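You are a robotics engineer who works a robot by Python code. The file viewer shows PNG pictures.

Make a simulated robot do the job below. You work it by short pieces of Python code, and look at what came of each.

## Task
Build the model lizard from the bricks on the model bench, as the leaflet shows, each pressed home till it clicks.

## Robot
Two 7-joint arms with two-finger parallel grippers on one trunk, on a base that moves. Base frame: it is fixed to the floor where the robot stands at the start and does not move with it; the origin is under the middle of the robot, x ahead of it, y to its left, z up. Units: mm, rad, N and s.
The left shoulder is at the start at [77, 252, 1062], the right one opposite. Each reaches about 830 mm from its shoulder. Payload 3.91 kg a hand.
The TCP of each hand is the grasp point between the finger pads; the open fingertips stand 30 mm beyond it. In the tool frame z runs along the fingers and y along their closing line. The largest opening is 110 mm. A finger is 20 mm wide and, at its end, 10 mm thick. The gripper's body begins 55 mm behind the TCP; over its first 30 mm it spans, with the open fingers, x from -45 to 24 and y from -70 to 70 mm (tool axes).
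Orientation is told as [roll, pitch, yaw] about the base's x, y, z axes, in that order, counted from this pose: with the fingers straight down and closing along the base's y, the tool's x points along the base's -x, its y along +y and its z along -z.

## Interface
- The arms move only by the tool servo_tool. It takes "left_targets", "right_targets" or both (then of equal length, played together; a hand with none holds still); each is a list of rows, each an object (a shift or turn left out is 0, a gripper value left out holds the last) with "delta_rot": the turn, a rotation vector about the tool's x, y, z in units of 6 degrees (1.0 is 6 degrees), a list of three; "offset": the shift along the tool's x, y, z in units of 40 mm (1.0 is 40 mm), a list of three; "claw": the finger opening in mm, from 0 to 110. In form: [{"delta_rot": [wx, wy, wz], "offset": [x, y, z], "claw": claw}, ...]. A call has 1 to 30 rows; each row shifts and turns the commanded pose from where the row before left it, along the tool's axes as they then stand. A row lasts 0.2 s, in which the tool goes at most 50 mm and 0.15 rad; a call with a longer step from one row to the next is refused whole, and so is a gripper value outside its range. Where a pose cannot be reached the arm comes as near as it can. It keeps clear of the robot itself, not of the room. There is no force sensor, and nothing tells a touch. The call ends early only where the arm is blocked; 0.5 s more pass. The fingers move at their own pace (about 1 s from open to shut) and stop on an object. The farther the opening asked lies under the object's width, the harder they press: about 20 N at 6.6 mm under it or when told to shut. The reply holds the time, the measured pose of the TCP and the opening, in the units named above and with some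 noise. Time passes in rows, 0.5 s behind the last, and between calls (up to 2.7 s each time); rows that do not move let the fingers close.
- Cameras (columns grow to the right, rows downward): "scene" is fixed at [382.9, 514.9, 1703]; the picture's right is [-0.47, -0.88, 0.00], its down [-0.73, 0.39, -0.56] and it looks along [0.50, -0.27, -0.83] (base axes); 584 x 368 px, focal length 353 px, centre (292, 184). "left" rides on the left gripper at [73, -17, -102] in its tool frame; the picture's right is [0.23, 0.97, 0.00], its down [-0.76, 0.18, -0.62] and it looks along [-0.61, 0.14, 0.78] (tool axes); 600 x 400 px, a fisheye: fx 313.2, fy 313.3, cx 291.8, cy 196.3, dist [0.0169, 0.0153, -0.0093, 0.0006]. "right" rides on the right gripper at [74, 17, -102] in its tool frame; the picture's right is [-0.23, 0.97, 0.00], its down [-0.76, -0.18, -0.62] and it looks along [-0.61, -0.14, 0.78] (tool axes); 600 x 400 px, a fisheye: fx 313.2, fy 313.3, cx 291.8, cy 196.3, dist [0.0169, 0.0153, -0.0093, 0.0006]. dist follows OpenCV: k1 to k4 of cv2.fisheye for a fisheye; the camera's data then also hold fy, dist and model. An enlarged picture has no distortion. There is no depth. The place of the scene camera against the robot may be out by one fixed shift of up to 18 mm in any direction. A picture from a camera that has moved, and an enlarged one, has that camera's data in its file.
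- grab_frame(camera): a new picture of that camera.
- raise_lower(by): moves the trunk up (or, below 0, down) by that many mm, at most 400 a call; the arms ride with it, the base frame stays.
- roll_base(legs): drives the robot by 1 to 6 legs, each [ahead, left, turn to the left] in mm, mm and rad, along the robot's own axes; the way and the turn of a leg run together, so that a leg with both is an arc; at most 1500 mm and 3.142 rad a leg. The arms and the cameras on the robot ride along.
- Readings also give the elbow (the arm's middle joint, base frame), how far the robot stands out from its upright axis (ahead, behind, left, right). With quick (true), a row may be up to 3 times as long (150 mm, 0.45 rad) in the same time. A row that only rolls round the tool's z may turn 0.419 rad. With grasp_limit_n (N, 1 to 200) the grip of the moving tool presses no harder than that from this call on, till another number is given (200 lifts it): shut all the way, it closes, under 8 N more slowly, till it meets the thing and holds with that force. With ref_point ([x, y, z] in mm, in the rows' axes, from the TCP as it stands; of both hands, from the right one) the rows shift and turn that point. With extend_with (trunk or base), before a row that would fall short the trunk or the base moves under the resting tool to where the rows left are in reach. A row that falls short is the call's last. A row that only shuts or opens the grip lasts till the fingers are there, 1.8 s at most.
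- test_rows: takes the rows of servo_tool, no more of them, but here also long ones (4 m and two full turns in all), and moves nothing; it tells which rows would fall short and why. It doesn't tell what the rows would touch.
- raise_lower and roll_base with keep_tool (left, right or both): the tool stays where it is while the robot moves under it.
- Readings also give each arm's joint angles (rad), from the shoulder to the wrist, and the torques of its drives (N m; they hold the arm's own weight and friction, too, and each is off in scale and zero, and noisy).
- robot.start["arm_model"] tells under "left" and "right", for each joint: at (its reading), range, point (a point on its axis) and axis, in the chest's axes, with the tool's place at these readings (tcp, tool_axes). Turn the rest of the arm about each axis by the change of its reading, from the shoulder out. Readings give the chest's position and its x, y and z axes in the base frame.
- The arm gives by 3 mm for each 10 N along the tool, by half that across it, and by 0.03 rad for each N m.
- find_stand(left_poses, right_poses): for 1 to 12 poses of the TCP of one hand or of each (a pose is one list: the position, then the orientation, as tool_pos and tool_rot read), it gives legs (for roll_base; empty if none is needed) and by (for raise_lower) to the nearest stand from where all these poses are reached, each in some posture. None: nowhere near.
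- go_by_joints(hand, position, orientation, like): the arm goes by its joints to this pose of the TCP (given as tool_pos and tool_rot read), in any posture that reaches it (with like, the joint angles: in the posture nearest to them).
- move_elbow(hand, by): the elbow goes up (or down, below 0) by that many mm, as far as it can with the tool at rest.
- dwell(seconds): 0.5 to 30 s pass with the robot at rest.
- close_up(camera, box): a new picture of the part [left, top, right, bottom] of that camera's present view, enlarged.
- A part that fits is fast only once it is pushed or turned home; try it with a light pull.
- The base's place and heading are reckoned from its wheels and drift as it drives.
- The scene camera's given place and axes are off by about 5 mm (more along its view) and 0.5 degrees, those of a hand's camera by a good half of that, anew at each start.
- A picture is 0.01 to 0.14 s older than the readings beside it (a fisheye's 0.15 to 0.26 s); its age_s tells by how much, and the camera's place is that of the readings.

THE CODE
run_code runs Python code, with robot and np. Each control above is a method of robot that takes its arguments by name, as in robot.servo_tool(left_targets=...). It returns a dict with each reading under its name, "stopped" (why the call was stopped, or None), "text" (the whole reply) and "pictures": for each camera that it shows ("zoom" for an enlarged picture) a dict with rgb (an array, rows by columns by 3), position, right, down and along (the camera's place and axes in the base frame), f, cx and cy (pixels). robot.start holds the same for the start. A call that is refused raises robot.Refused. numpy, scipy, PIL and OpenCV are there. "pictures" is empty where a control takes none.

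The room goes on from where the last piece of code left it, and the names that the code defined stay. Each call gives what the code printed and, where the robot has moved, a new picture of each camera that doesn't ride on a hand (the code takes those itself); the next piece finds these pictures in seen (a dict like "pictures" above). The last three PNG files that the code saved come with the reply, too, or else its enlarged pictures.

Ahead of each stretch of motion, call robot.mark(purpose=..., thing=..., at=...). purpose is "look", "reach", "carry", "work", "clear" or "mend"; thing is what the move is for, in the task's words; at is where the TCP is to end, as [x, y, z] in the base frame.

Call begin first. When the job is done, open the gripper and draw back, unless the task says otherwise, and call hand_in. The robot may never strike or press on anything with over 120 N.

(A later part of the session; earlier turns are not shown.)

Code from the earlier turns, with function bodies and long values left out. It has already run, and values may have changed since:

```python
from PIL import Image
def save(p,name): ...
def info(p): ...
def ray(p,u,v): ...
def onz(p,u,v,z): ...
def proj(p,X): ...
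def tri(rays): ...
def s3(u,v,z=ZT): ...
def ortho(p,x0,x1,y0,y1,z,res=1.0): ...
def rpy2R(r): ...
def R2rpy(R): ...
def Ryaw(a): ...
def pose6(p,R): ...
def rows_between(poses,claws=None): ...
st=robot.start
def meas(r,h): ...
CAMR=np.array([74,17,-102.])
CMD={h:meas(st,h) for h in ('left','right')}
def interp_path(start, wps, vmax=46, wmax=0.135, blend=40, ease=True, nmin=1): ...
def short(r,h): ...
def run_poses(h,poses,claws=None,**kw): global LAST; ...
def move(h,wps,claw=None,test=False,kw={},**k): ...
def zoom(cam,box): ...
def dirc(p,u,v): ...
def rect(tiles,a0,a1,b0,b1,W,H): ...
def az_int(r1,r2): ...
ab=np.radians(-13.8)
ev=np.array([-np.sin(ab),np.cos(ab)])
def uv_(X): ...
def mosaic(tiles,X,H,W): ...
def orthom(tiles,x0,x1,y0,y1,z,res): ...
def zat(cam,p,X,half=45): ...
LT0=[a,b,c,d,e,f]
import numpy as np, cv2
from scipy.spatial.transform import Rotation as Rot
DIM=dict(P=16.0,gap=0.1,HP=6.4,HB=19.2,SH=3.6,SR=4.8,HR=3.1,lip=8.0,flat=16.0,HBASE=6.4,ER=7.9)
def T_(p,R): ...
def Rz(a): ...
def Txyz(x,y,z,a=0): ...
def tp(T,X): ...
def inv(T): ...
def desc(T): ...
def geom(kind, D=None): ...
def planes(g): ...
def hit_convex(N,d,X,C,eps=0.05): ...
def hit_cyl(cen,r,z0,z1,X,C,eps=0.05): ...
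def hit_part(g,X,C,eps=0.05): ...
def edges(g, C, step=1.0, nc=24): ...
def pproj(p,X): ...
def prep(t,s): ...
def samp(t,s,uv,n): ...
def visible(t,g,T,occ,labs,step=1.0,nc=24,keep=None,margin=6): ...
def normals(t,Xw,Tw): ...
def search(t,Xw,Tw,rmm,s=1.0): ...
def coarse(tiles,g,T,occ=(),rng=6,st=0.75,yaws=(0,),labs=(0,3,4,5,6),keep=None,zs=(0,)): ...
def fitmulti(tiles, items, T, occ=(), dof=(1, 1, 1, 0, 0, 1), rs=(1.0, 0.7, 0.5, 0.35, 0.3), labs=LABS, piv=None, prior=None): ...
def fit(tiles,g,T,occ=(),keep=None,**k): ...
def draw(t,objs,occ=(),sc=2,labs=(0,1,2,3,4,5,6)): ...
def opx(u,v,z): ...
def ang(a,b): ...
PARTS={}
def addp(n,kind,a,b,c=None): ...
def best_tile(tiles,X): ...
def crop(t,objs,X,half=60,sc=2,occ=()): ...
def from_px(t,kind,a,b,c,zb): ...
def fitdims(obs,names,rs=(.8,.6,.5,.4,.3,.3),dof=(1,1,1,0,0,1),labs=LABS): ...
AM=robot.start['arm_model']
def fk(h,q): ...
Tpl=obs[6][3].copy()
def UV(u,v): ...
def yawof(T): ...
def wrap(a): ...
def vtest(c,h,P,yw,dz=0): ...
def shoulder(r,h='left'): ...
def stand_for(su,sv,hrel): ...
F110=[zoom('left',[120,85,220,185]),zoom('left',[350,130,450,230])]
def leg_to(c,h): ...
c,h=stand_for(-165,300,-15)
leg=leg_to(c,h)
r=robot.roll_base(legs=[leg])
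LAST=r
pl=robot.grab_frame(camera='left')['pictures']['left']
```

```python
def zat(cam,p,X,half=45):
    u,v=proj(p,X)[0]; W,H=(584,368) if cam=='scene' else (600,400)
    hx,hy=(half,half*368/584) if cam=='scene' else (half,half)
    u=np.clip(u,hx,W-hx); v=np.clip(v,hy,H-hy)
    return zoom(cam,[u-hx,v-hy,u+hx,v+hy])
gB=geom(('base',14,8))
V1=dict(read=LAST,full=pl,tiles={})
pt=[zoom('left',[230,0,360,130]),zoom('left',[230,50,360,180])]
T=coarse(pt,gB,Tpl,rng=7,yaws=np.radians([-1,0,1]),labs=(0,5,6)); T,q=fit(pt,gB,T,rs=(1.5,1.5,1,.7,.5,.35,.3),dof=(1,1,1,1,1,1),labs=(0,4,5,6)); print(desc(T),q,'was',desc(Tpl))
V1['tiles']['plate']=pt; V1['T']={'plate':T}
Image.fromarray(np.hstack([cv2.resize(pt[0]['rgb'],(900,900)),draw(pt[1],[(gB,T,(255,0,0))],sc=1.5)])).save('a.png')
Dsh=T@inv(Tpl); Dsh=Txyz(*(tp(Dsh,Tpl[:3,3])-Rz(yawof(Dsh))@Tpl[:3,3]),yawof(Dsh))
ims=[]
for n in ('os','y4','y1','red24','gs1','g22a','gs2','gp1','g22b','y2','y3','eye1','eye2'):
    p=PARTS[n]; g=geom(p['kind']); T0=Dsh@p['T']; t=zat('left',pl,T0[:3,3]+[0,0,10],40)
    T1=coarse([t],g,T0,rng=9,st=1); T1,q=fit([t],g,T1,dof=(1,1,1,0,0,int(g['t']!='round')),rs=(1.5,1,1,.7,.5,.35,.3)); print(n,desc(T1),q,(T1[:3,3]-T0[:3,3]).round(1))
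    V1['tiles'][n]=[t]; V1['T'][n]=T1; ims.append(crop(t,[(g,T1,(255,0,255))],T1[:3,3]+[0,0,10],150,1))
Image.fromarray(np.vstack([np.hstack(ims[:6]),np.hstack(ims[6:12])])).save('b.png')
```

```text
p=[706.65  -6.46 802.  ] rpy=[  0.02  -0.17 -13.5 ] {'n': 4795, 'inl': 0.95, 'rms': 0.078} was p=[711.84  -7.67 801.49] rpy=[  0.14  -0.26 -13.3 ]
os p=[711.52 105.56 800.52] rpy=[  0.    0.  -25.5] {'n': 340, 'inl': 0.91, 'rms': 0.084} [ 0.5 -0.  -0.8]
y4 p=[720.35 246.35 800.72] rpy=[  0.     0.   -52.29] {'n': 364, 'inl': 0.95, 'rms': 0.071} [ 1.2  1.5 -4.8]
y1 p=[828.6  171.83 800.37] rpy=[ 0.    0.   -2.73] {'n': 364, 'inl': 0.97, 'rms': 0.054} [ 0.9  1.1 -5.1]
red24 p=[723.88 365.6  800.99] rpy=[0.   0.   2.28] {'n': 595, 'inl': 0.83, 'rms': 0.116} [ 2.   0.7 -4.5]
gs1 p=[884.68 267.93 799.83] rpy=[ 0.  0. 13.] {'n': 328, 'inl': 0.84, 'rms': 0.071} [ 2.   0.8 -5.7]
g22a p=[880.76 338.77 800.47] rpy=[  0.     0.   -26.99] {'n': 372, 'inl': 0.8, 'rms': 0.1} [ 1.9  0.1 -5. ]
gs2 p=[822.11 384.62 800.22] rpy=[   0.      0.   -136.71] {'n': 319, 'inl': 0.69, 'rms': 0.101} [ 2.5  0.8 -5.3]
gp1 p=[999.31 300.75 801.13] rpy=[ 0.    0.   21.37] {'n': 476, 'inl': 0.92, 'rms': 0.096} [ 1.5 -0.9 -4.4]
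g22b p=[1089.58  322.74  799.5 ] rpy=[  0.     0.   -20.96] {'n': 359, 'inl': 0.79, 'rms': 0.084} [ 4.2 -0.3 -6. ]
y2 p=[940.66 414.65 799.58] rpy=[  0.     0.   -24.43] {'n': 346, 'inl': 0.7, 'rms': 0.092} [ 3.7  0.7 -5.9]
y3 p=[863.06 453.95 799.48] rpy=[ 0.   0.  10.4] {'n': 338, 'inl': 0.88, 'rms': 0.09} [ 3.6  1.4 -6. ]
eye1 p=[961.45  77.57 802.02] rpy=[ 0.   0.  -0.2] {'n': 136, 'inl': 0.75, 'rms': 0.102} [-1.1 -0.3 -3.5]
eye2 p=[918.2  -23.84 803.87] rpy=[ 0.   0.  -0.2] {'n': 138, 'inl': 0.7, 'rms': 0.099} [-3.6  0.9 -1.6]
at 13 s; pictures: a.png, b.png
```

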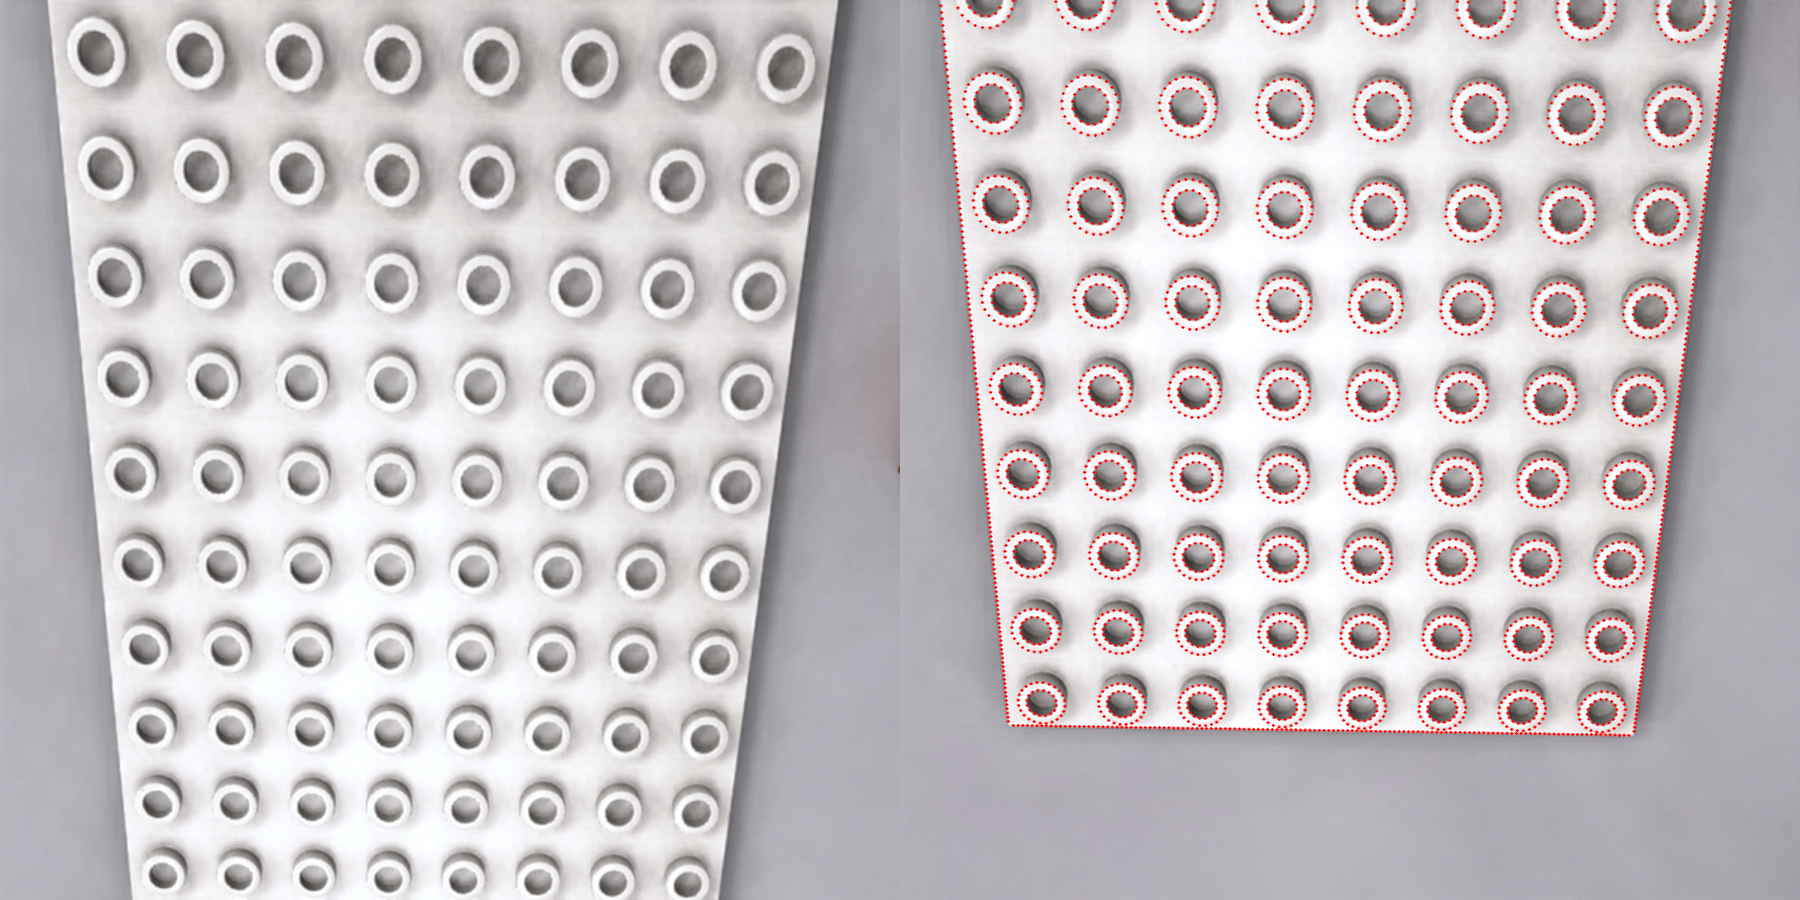

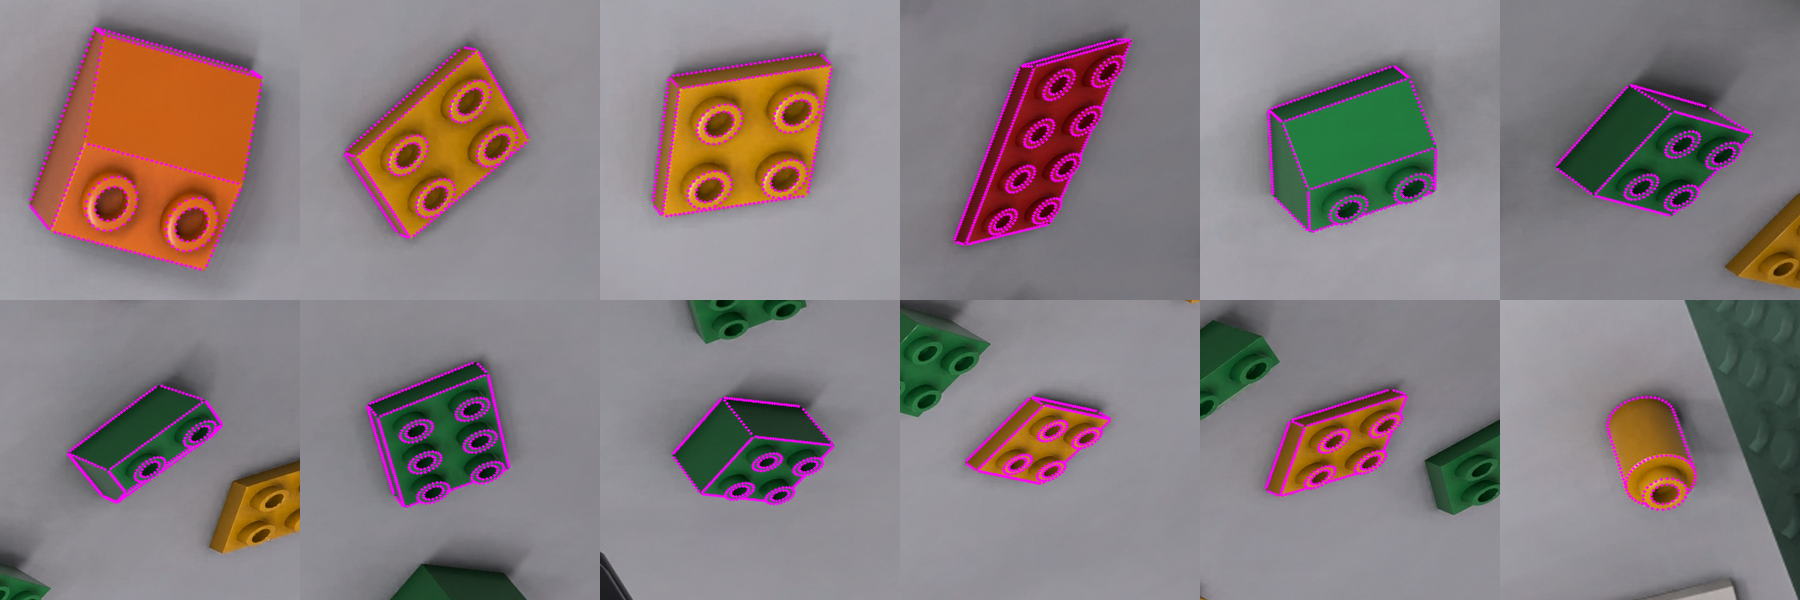

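```python
for n in PARTS:
    if n in V1['T'] and not n.startswith('eye'): PARTS[n]['T']=V1['T'][n].copy()
    else:
        T=Dsh@PARTS[n]['T']
        if n in('blue1','blue2','gp2','gp3'): T[:3,3]+=[2.5,1,-5]
        T[2,3]=800.6; PARTS[n]['T']=T
Tpl=V1['T']['plate'].copy()
def look_pose(cam,tgt,off=np.radians(18),CAM=CAMR):
    d=np.array(tgt)-cam; el=np.arctan2(-d[2],np.hypot(d[0],d[1])); R=rpy2R([0,-(np.pi/2-el-off),np.arctan2(d[1],d[0])]); return cam-R@CAM,R
def move2(wl,wr,clawl=None,test=False):
    global LAST
    n=max(len(interp_path(CMD['left'],wl)),len(interp_path(CMD['right'],wr)))
    a=interp_path(CMD['left'],wl,nmin=n); b=interp_path(CMD['right'],wr,nmin=n); assert len(a)==len(b)<=30
    kw=dict(left_targets=rows_between([CMD['left']]+a,[clawl]*n),right_targets=rows_between([CMD['right']]+b))
    if test: t=robot.test_rows(**kw)['text']; print(n,t); return t
    r=robot.servo_tool(**kw); LAST=r
    if r['stopped']:
        print('STOPPED',r['text']); CMD['left']=meas(r,'left'); CMD['right']=meas(r,'right')
    else: CMD['left']=a[-1]; CMD['right']=b[-1]
    print(short(r,'left')); print(short(r,'right')); return r
Pr,Rr=look_pose(np.array([*UV(200,-275),925.]),Tpl[:3,3]+[0,0,15]); print(Pr,R2rpy(Rr),uv_(Pr))
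T=PARTS['blue1']['T']; print(desc(T),uv_(T[:3,3]))
Pl=T[:3,3]+[0,0,37+60]-np.array([*ev,0])*25; Rl=Ryaw(yawof(T))
t=move2([(Pl,Rl)],[(Pr,Rr)],46,test=True)
```

```text
[ 600.21267294 -256.84870194  931.06252896] [-1.11022302e-16 -9.91294727e-01  1.10632451e+00] [ 244. -156.]
p=[662.16 577.53 800.6 ] rpy=[ 0.    0.   76.06] [106. 669.]
15 every row is in reach
at 13 s; pictures: scene
```

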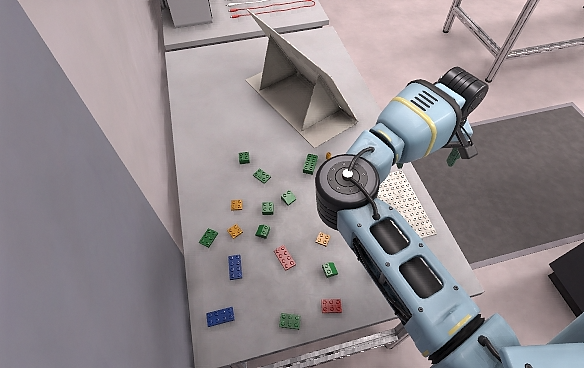

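```python
robot.mark(purpose='reach',thing='blue 2x4 plate',at=[float(x) for x in Pl])
r=move2([(Pl,Rl)],[(Pr,Rr)],46); print(r['text']); print(Pl,uv_(r['left_elbow']))
pl=robot.grab_frame(camera='left')['pictures']['left']; pr=robot.grab_frame(camera='right')['pictures']['right']
Image.fromarray(np.hstack([pl['rgb'],pr['rgb']])).resize((1800,600),Image.LANCZOS).save('l.png')
```

```text
t=16.1 left pos=[654.2, 553.6, 898.7] rot=[0.001, 0.0, 1.325] w=46.0 elbow=[394.2, 596.1, 1248.5] stopped=None
t=16.1 right pos=[598.6, -256.9, 931.8] rot=[-0.001, -0.989, 1.111] w=110.1 elbow=[221.5, -362.0, 1023.8] stopped=None
time: 16.1
left_tool_pos: [654.2, 553.6, 898.7]
left_tool_rot: [0.001, 0.0, 1.325]
left_gripper_width: 46.0
left_joint angles: [1.332, 1.74, -1.691, 1.6, 1.639, -1.007, 1.609]
left_joint torques: [4.2, 9.42, 8.15, -1.74, -0.01, 0.27, 0.1]
left_elbow: [394.2, 596.1, 1248.5]
right_tool_pos: [598.6, -256.9, 931.8]
right_tool_rot: [-0.001, -0.989, 1.111]
right_gripper_width: 110.1
right_joint angles: [0.942, 0.363, -0.606, 1.204, 1.567, -1.314, -1.241]
right_joint torques: [11.96, 1.5, 4.21, 4.18, 0.97, 0.27, 0.19]
right_elbow: [221.5, -362.0, 1023.8]
left joints allow a turn about the tool's z of: [4.538, -1.396]
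right joints allow a turn about the tool's z of: [4.189, -1.745]
trunk travel left (down, up): [-495.0, 19.0]
robot x, y, heading: [150.2, 63.4, -0.447]
stands out: [616.0, 280.0, 705.0, 432.0]
chest position: [149.7, 67.1, 1246.2]
chest axes: [[0.8823, -0.4219, -0.2086], [0.4314, 0.9022, 0.0001], [0.1881, -0.09, 0.978]]
[656.20015525 553.25467868 897.6       ] [-159.  623.]
at 16 s; pictures: scene, l.png
```

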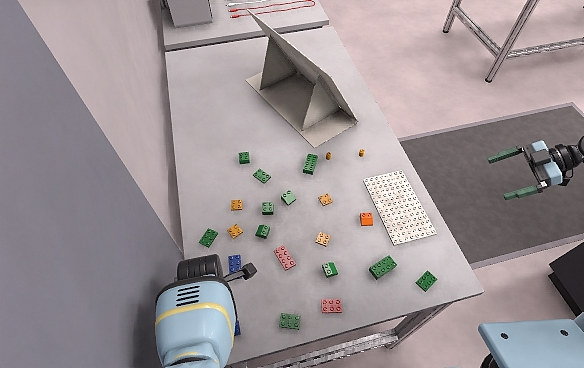

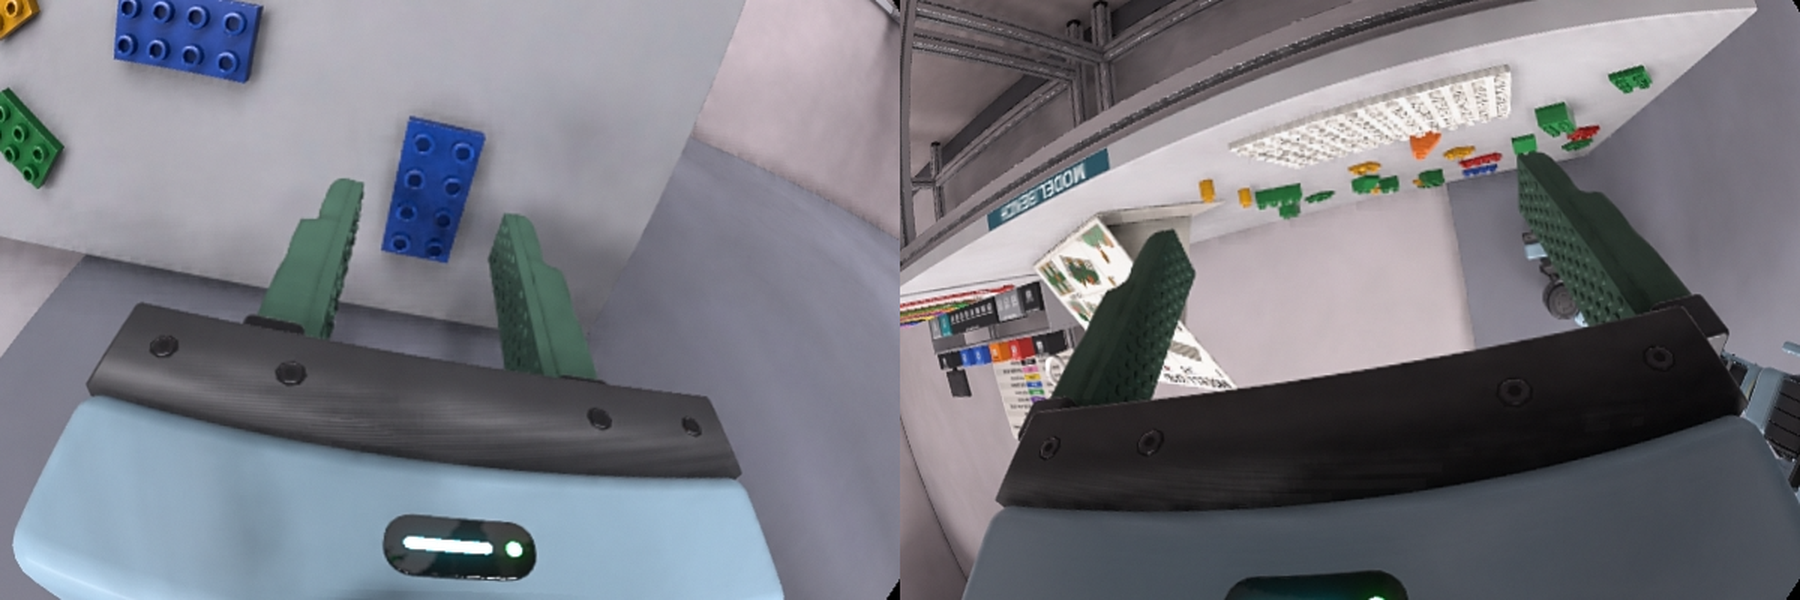

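```python
V2=dict(read=LAST,full=pl,tiles={},T={})
ims=[]
for n,half in (('blue1',65),('blue2',65),('gp2',45),('y3',40)):
    p=PARTS[n]; g=geom(p['kind']); T0=p['T']; t=zat('left',pl,T0[:3,3]+[0,0,10],half)
    T1=coarse([t],g,T0,rng=9,st=1,zs=(-4,0,4)); T1,q=fit([t],g,T1,dof=(1,1,1,0,0,1),rs=(1.5,1,1,.7,.5,.35,.3)); print(n,desc(T1),q,(T1[:3,3]-T0[:3,3]).round(1))
    T6,q=fit([t],g,T1,dof=(1,1,1,1,1,1),rs=(.5,.35,.3)); print('   6dof',desc(T6),q)
    V2['tiles'][n]=[t]; V2['T'][n]=T1; ims.append(draw(t,[(g,T1,(255,0,255))],sc=1.5))
Image.fromarray(np.vstack([np.hstack(ims[:2]),np.hstack(ims[2:])])).save('a.png')
F46=[zoom('left',[180,100,280,200]),zoom('left',[290,120,390,220])]
Image.fromarray(np.hstack([t['rgb'] for t in F46])).resize((1800,900),Image.LANCZOS).save('b.png')
for q in [(0,158),(160,187),(320,216)]: print(uv_(onz(pl,*q,800.6)))
Ttcp=T_(*meas(LAST,'left')); print(tp(inv(Ttcp),pl['position']))
for v in (V1,):
    Tt=T_(*meas(v['read'],'left')); print(tp(inv(Tt),v['full']['position']))
```

```text
blue1 p=[653.39 571.55 806.39] rpy=[ 0.    0.   75.69] {'n': 620, 'inl': 0.89, 'rms': 0.054} [-8.8 -6.   5.8]
   6dof p=[653.4  571.67 806.2 ] rpy=[-1.000e-02 -2.400e-01  7.566e+01] {'n': 620, 'inl': 0.91, 'rms': 0.06}
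blue2 p=[757.23 489.04 807.11] rpy=[  0.     0.   -19.44] {'n': 620, 'inl': 0.57, 'rms': 0.091} [-6.  -6.   6.5]
   6dof p=[757.38 489.07 806.91] rpy=[  0.69  -0.21 -19.45] {'n': 620, 'inl': 0.56, 'rms': 0.085}
gp2 p=[874.19 521.34 806.36] rpy=[  0.     0.   -54.23] {'n': 428, 'inl': 0.48, 'rms': 0.09} [-4.  -5.8  5.8]
   6dof p=[874.96 521.53 805.82] rpy=[ 6.200e-01 -3.000e-02 -5.421e+01] {'n': 429, 'inl': 0.49, 'rms': 0.073}
y3 p=[856.56 448.74 801.43] rpy=[ 0.    0.   10.48] {'n': 210, 'inl': 0.3, 'rms': 0.072} [-6.5 -5.2  2. ]
   6dof p=[855.87 448.75 801.88] rpy=[ 0.1   0.62 10.26] {'n': 211, 'inl': 0.32, 'rms': 0.083}
[382. 743.]
[196. 740.]
[ 58. 741.]
[  73.35242608  -17.7860431  -100.3178362 ]
[  75.49226839  -18.00641455 -100.92455821]
at 16 s; pictures: a.png, b.png
```

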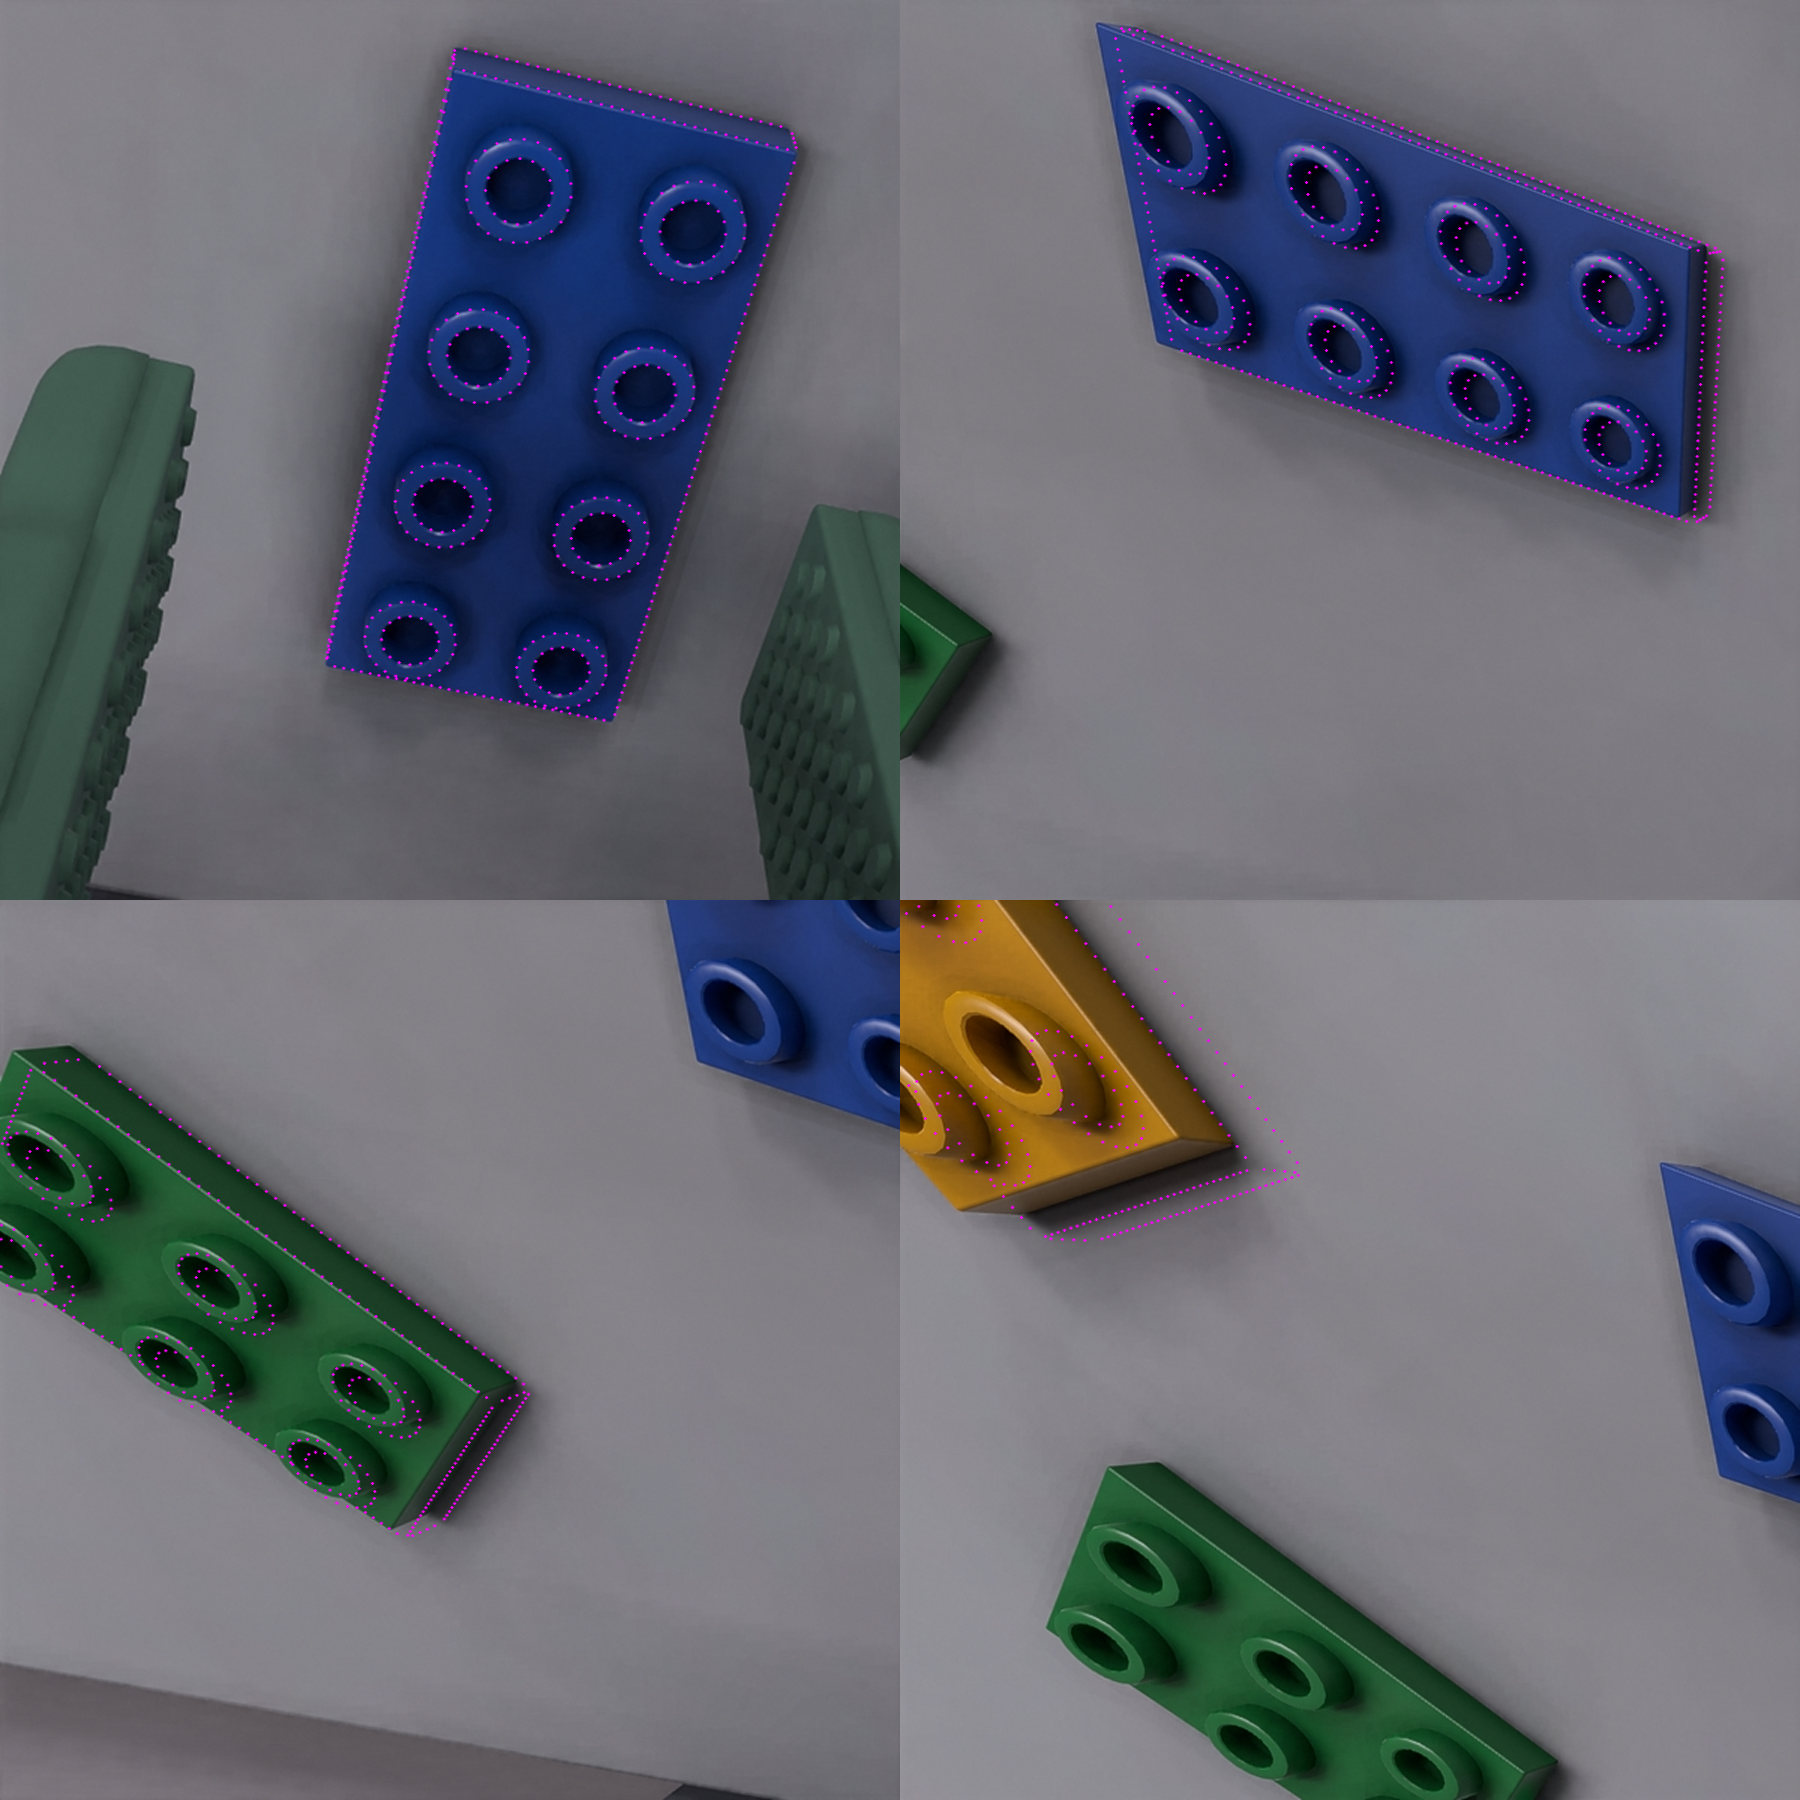

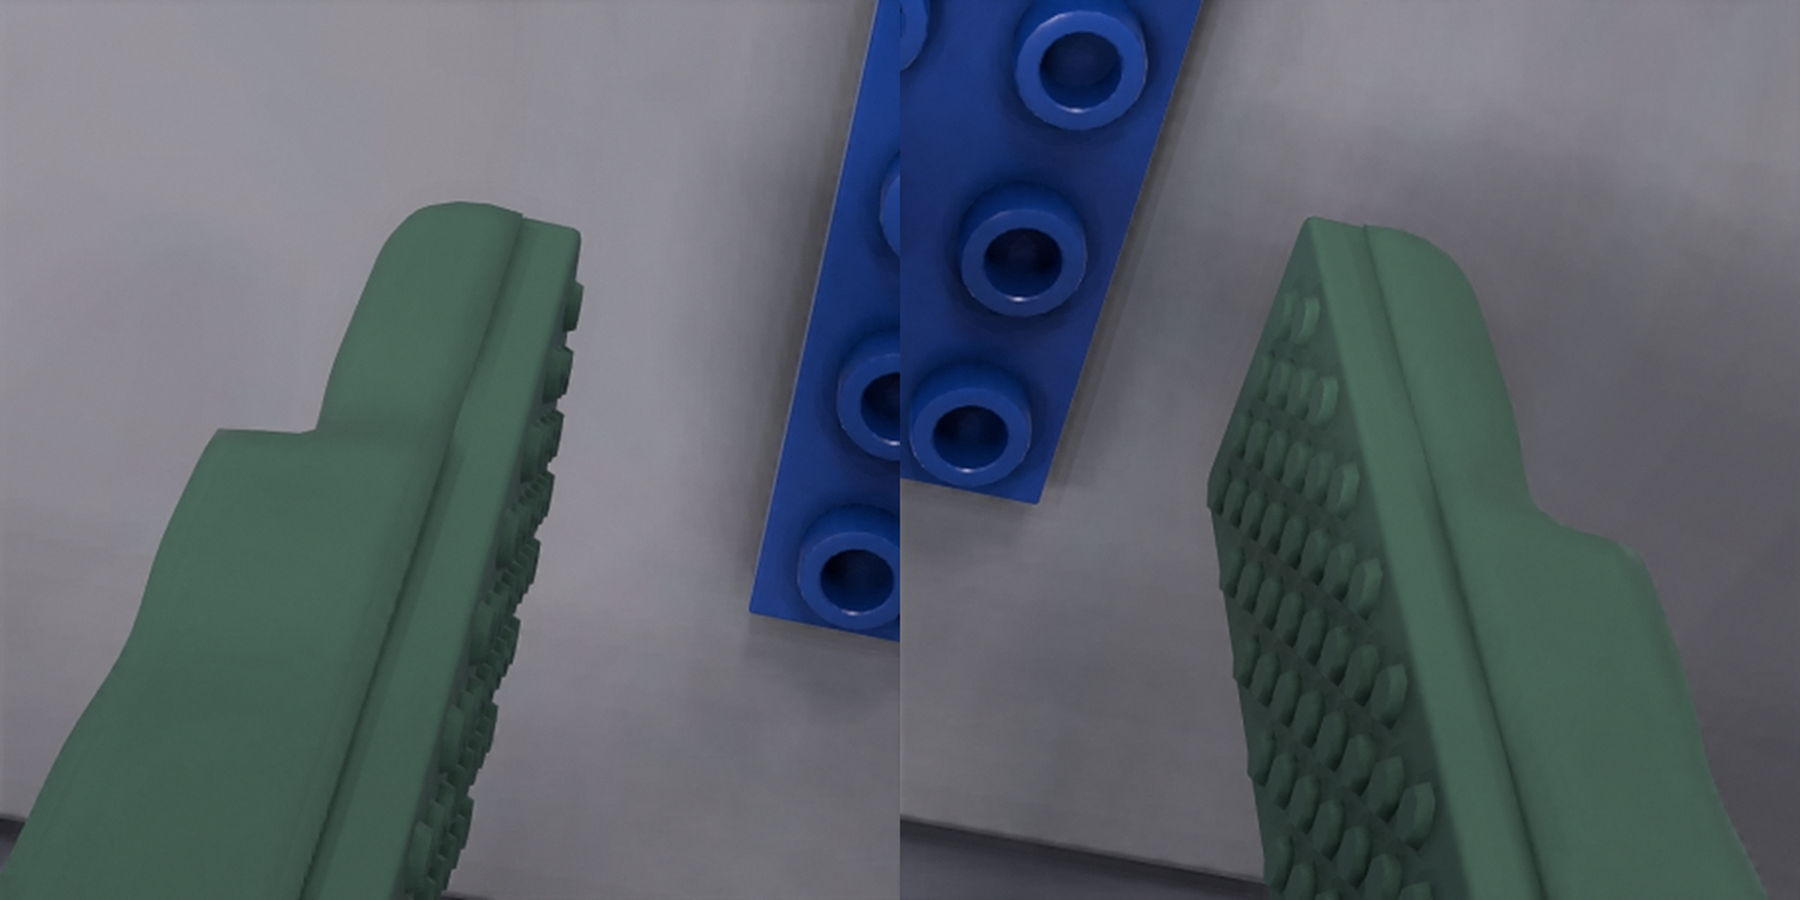

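```python
from scipy.optimize import least_squares
k_=16/DIM['P']
for k in DIM: DIM[k]*=k_
def Tcam(p):
    A=np.stack([p['right'],p['down'],p['along']],1); U,_,Vt=np.linalg.svd(A); return T_(p['position'],U@Vt)
def rescale(T,p,k):
    T=T.copy(); C=np.array(p['position']); T[:3,3]=C+(T[:3,3]-C)*k; return T
for V in (V1,V2):
    for n in V['T']: V['T'][n]=rescale(V['T'][n],V['full'],k_)
KIND={n:p['kind'] for n,p in PARTS.items()}; KIND['plate']=('base',14,8)
for n in ('blue2','gp2','y3'):
    g=geom(KIND[n]); T=V2['T'][n].copy(); T[2,3]=V2['T']['blue1'][2,3]; T=coarse(V2['tiles'][n],g,T,rng=12,st=1); V2['T'][n],q=fit(V2['tiles'][n],g,T,dof=(1,1,1,0,0,1),rs=(1.5,1,1,.7,.5,.35,.3)); print(n,desc(V2['T'][n]),q)
obs=[[n,V['tiles'][n][-1],KIND[n],V['T'][n]] for V in (V1,V2) for n in V['T']]
fitdims(obs,['gap','HP','HB','SH','SR','HR','lip','flat','ER'],labs=(0,1,2,3,4,5,6,7),rs=(.5,.4,.3,.3,.25))
for o in obs: print(o[0],desc(o[3]))
XS=[inv(T_(*meas(r_,'left')))@Tcam(p_) for r_,p_ in ((st,LT0[0]),(V1['read'],V1['full']),(V2['read'],V2['full']))]
for X in XS: print(desc(X))
Xg=T_(np.mean([X[:3,3] for X in XS],0),Rot.from_matrix([X[:3,:3] for X in XS]).mean().as_matrix())
def cray(t,u,v):
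    u=(u+.5)/1.5-.5; v=(v+.5)/1.5-.5; d=np.array([(u-t['cx'])/t['f'],(v-t['cy'])/t['f'],1]); return d/np.linalg.norm(d)
FO=[(cray(F110[0],572,297),1,-1,110.2),(cray(F110[0],572,562),-1,-1,110.2),(cray(F110[1],355,261),1,1,110.2),(cray(F110[1],237,495),-1,1,110.2),(cray(F46[0],582,231),1,-1,46),(cray(F46[1],409,215),1,1,46),(cray(F46[1],305,487),-1,1,46)]
def fres(x):
    out=[]
    for d,sx,sy,w in FO:
        P=np.array([x[0]+sx*x[3],x[1]+sy*(w/2+x[4]),x[2]]); Pc=tp(inv(Xg),P); out+=list(np.cross(Pc,d))
    return out
s=least_squares(fres,[0,0,30,10,.5]); print('tip centre, half width, pad inset',s.x.round(2),np.abs(s.fun).max().round(2))
```

```text
blue2 p=[756.07 488.1  812.51] rpy=[  0.     0.   -19.39] {'n': 620, 'inl': 0.86, 'rms': 0.081}
gp2 p=[867.68 520.06 812.06] rpy=[  0.     0.   -54.25] {'n': 428, 'inl': 0.48, 'rms': 0.087}
y3 p=[850.89 448.95 807.05] rpy=[ 0.    0.   10.42] {'n': 206, 'inl': 0.48, 'rms': 0.078}
{'P': 16.0, 'gap': 0.25, 'HP': 5.95, 'HB': 18.76, 'SH': 4.31, 'SR': 4.61, 'HR': 2.94, 'lip': 6.72, 'flat': 16.02, 'HBASE': 5.2, 'ER': 7.66}
{0: 0.9, 1: 0.69, 2: 0.79, 3: 0.52, 4: 0.8, 5: 0.93, 6: 0.92, 7: 0.58}
plate p=[703.75  -5.81 812.75] rpy=[  0.02  -0.17 -13.52]
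os p=[708.63 102.87 811.37] rpy=[  0.     0.   -25.46]
y4 p=[717.15 239.52 811.54] rpy=[  0.     0.   -52.28]
y1 p=[822.18 167.16 811.27] rpy=[ 0.    0.   -2.74]
red24 p=[720.56 355.21 811.88] rpy=[0.   0.   2.26]
gs1 p=[876.22 260.04 811.35] rpy=[ 0.    0.   13.03]
g22a p=[872.63 328.95 811.74] rpy=[  0.     0.   -26.99]
gs2 p=[815.57 373.2  811.65] rpy=[   0.      0.   -136.63]
gp1 p=[987.84 292.28 812.02] rpy=[ 0.    0.   21.38]
g22b p=[1073.64  312.41  811.87] rpy=[  0.     0.   -20.96]
y2 p=[930.73 402.52 810.74] rpy=[  0.     0.   -24.47]
y3 p=[855.28 440.32 810.94] rpy=[ 0.    0.   10.38]
eye1 p=[953.9   76.26 810.14] rpy=[ 0.   0.  -0.2]
eye2 p=[912.44 -23.11 811.09] rpy=[ 0.   0.  -0.2]
blue1 p=[653.4  568.82 812.07] rpy=[ 0.    0.   75.69]
blue2 p=[756.   488.11 812.67] rpy=[  0.     0.   -19.38]
gp2 p=[867.42 519.98 812.39] rpy=[  0.     0.   -54.25]
y3 p=[851.04 448.92 807.01] rpy=[ 0.    0.   10.37]
p=[  73.7   -15.9  -100.75] rpy=[-3.866e+01 -5.000e-02  7.687e+01]
p=[  75.49  -18.01 -100.92] rpy=[-3.860e+01  3.000e-02  7.694e+01]
p=[  73.35  -17.79 -100.32] rpy=[-38.64  -0.19  76.76]
tip centre, half width, pad inset [-4.89 -1.89 39.56  9.94  1.15] 0.3
at 16 s; pictures: none, as the robot has not moved
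```

```python
def tipsolve(FOs,X,inset,hw=None):
    def fr(x):
        out=[]
        for d,sx,sy,w in FOs:
            P=np.array([x[0]+sx*x[3],x[1]+sy*(w/2+inset),x[2]]); out+=list(np.cross(tp(inv(X),P),d))
        return out
    s=least_squares(fr,[0,0,30,10]); return s.x.round(2),np.abs(s.fun).max().round(2)
for ins in (-1,0,0.7,1.15):
    print(ins,tipsolve(FO[:4],Xg,ins),tipsolve(FO[4:],Xg,ins))
print(info(F110[0]),info(F46[0]))
FR=[zoom('right',[120,130,220,230]),zoom('right',[380,80,480,180])]
Image.fromarray(np.hstack([np.clip(t['rgb']*1.5,0,255).astype(np.uint8) for t in FR])).resize((1800,900),Image.LANCZOS).save('a.png')
Xr=inv(T_(*meas(LAST,'right')))@Tcam(pr); print(desc(Xr))
ps=robot.grab_frame(camera='scene')['pictures']['scene']
zr=zoom('scene',[478,135,584,202]); Image.fromarray(zr['rgb']).resize((1752,1104),Image.LANCZOS).save('b.png')
```

```text
-1 (array([-1.85, -2.52, 34.22,  9.54]), np.float64(0.26)) (array([ 2.07, -3.19, 27.11,  9.1 ]), np.float64(0.12))
0 (array([-3.25, -2.25, 36.71,  9.72]), np.float64(0.27)) (array([-1.21, -2.55, 32.92,  9.52]), np.float64(0.12))
0.7 (array([-4.23, -2.06, 38.46,  9.84]), np.float64(0.27)) (array([-3.5 , -2.1 , 36.99,  9.81]), np.float64(0.13))
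1.15 (array([-4.87, -1.93, 39.58,  9.92]), np.float64(0.27)) (array([-4.98, -1.82, 39.6 ,  9.99]), np.float64(0.13))
{'position': array([ 442.2,  152.6, 1165.6]), 'right': array([-2.278e-01,  9.737e-01,  7.000e-04]), 'down': array([0.7626, 0.178 , 0.6217]), 'along': array([ 0.6053,  0.1422, -0.7832]), 'f': 1493.9, 'cx': 948.2, 'cy': 634.2, 'age_s': 0.253} {'position': array([653.7, 478. , 998.9]), 'right': array([-0.9999,  0.0151, -0.0025]), 'down': array([0.0102, 0.7807, 0.6249]), 'along': array([ 0.0114,  0.6247, -0.7807]), 'f': 1732.9, 'cx': 664.9, 'cy': 575.4, 'age_s': 0.246}
p=[  74.21   17.51 -102.29] rpy=[-38.43  -0.14 103.23]
at 16 s; pictures: a.png, b.png
```

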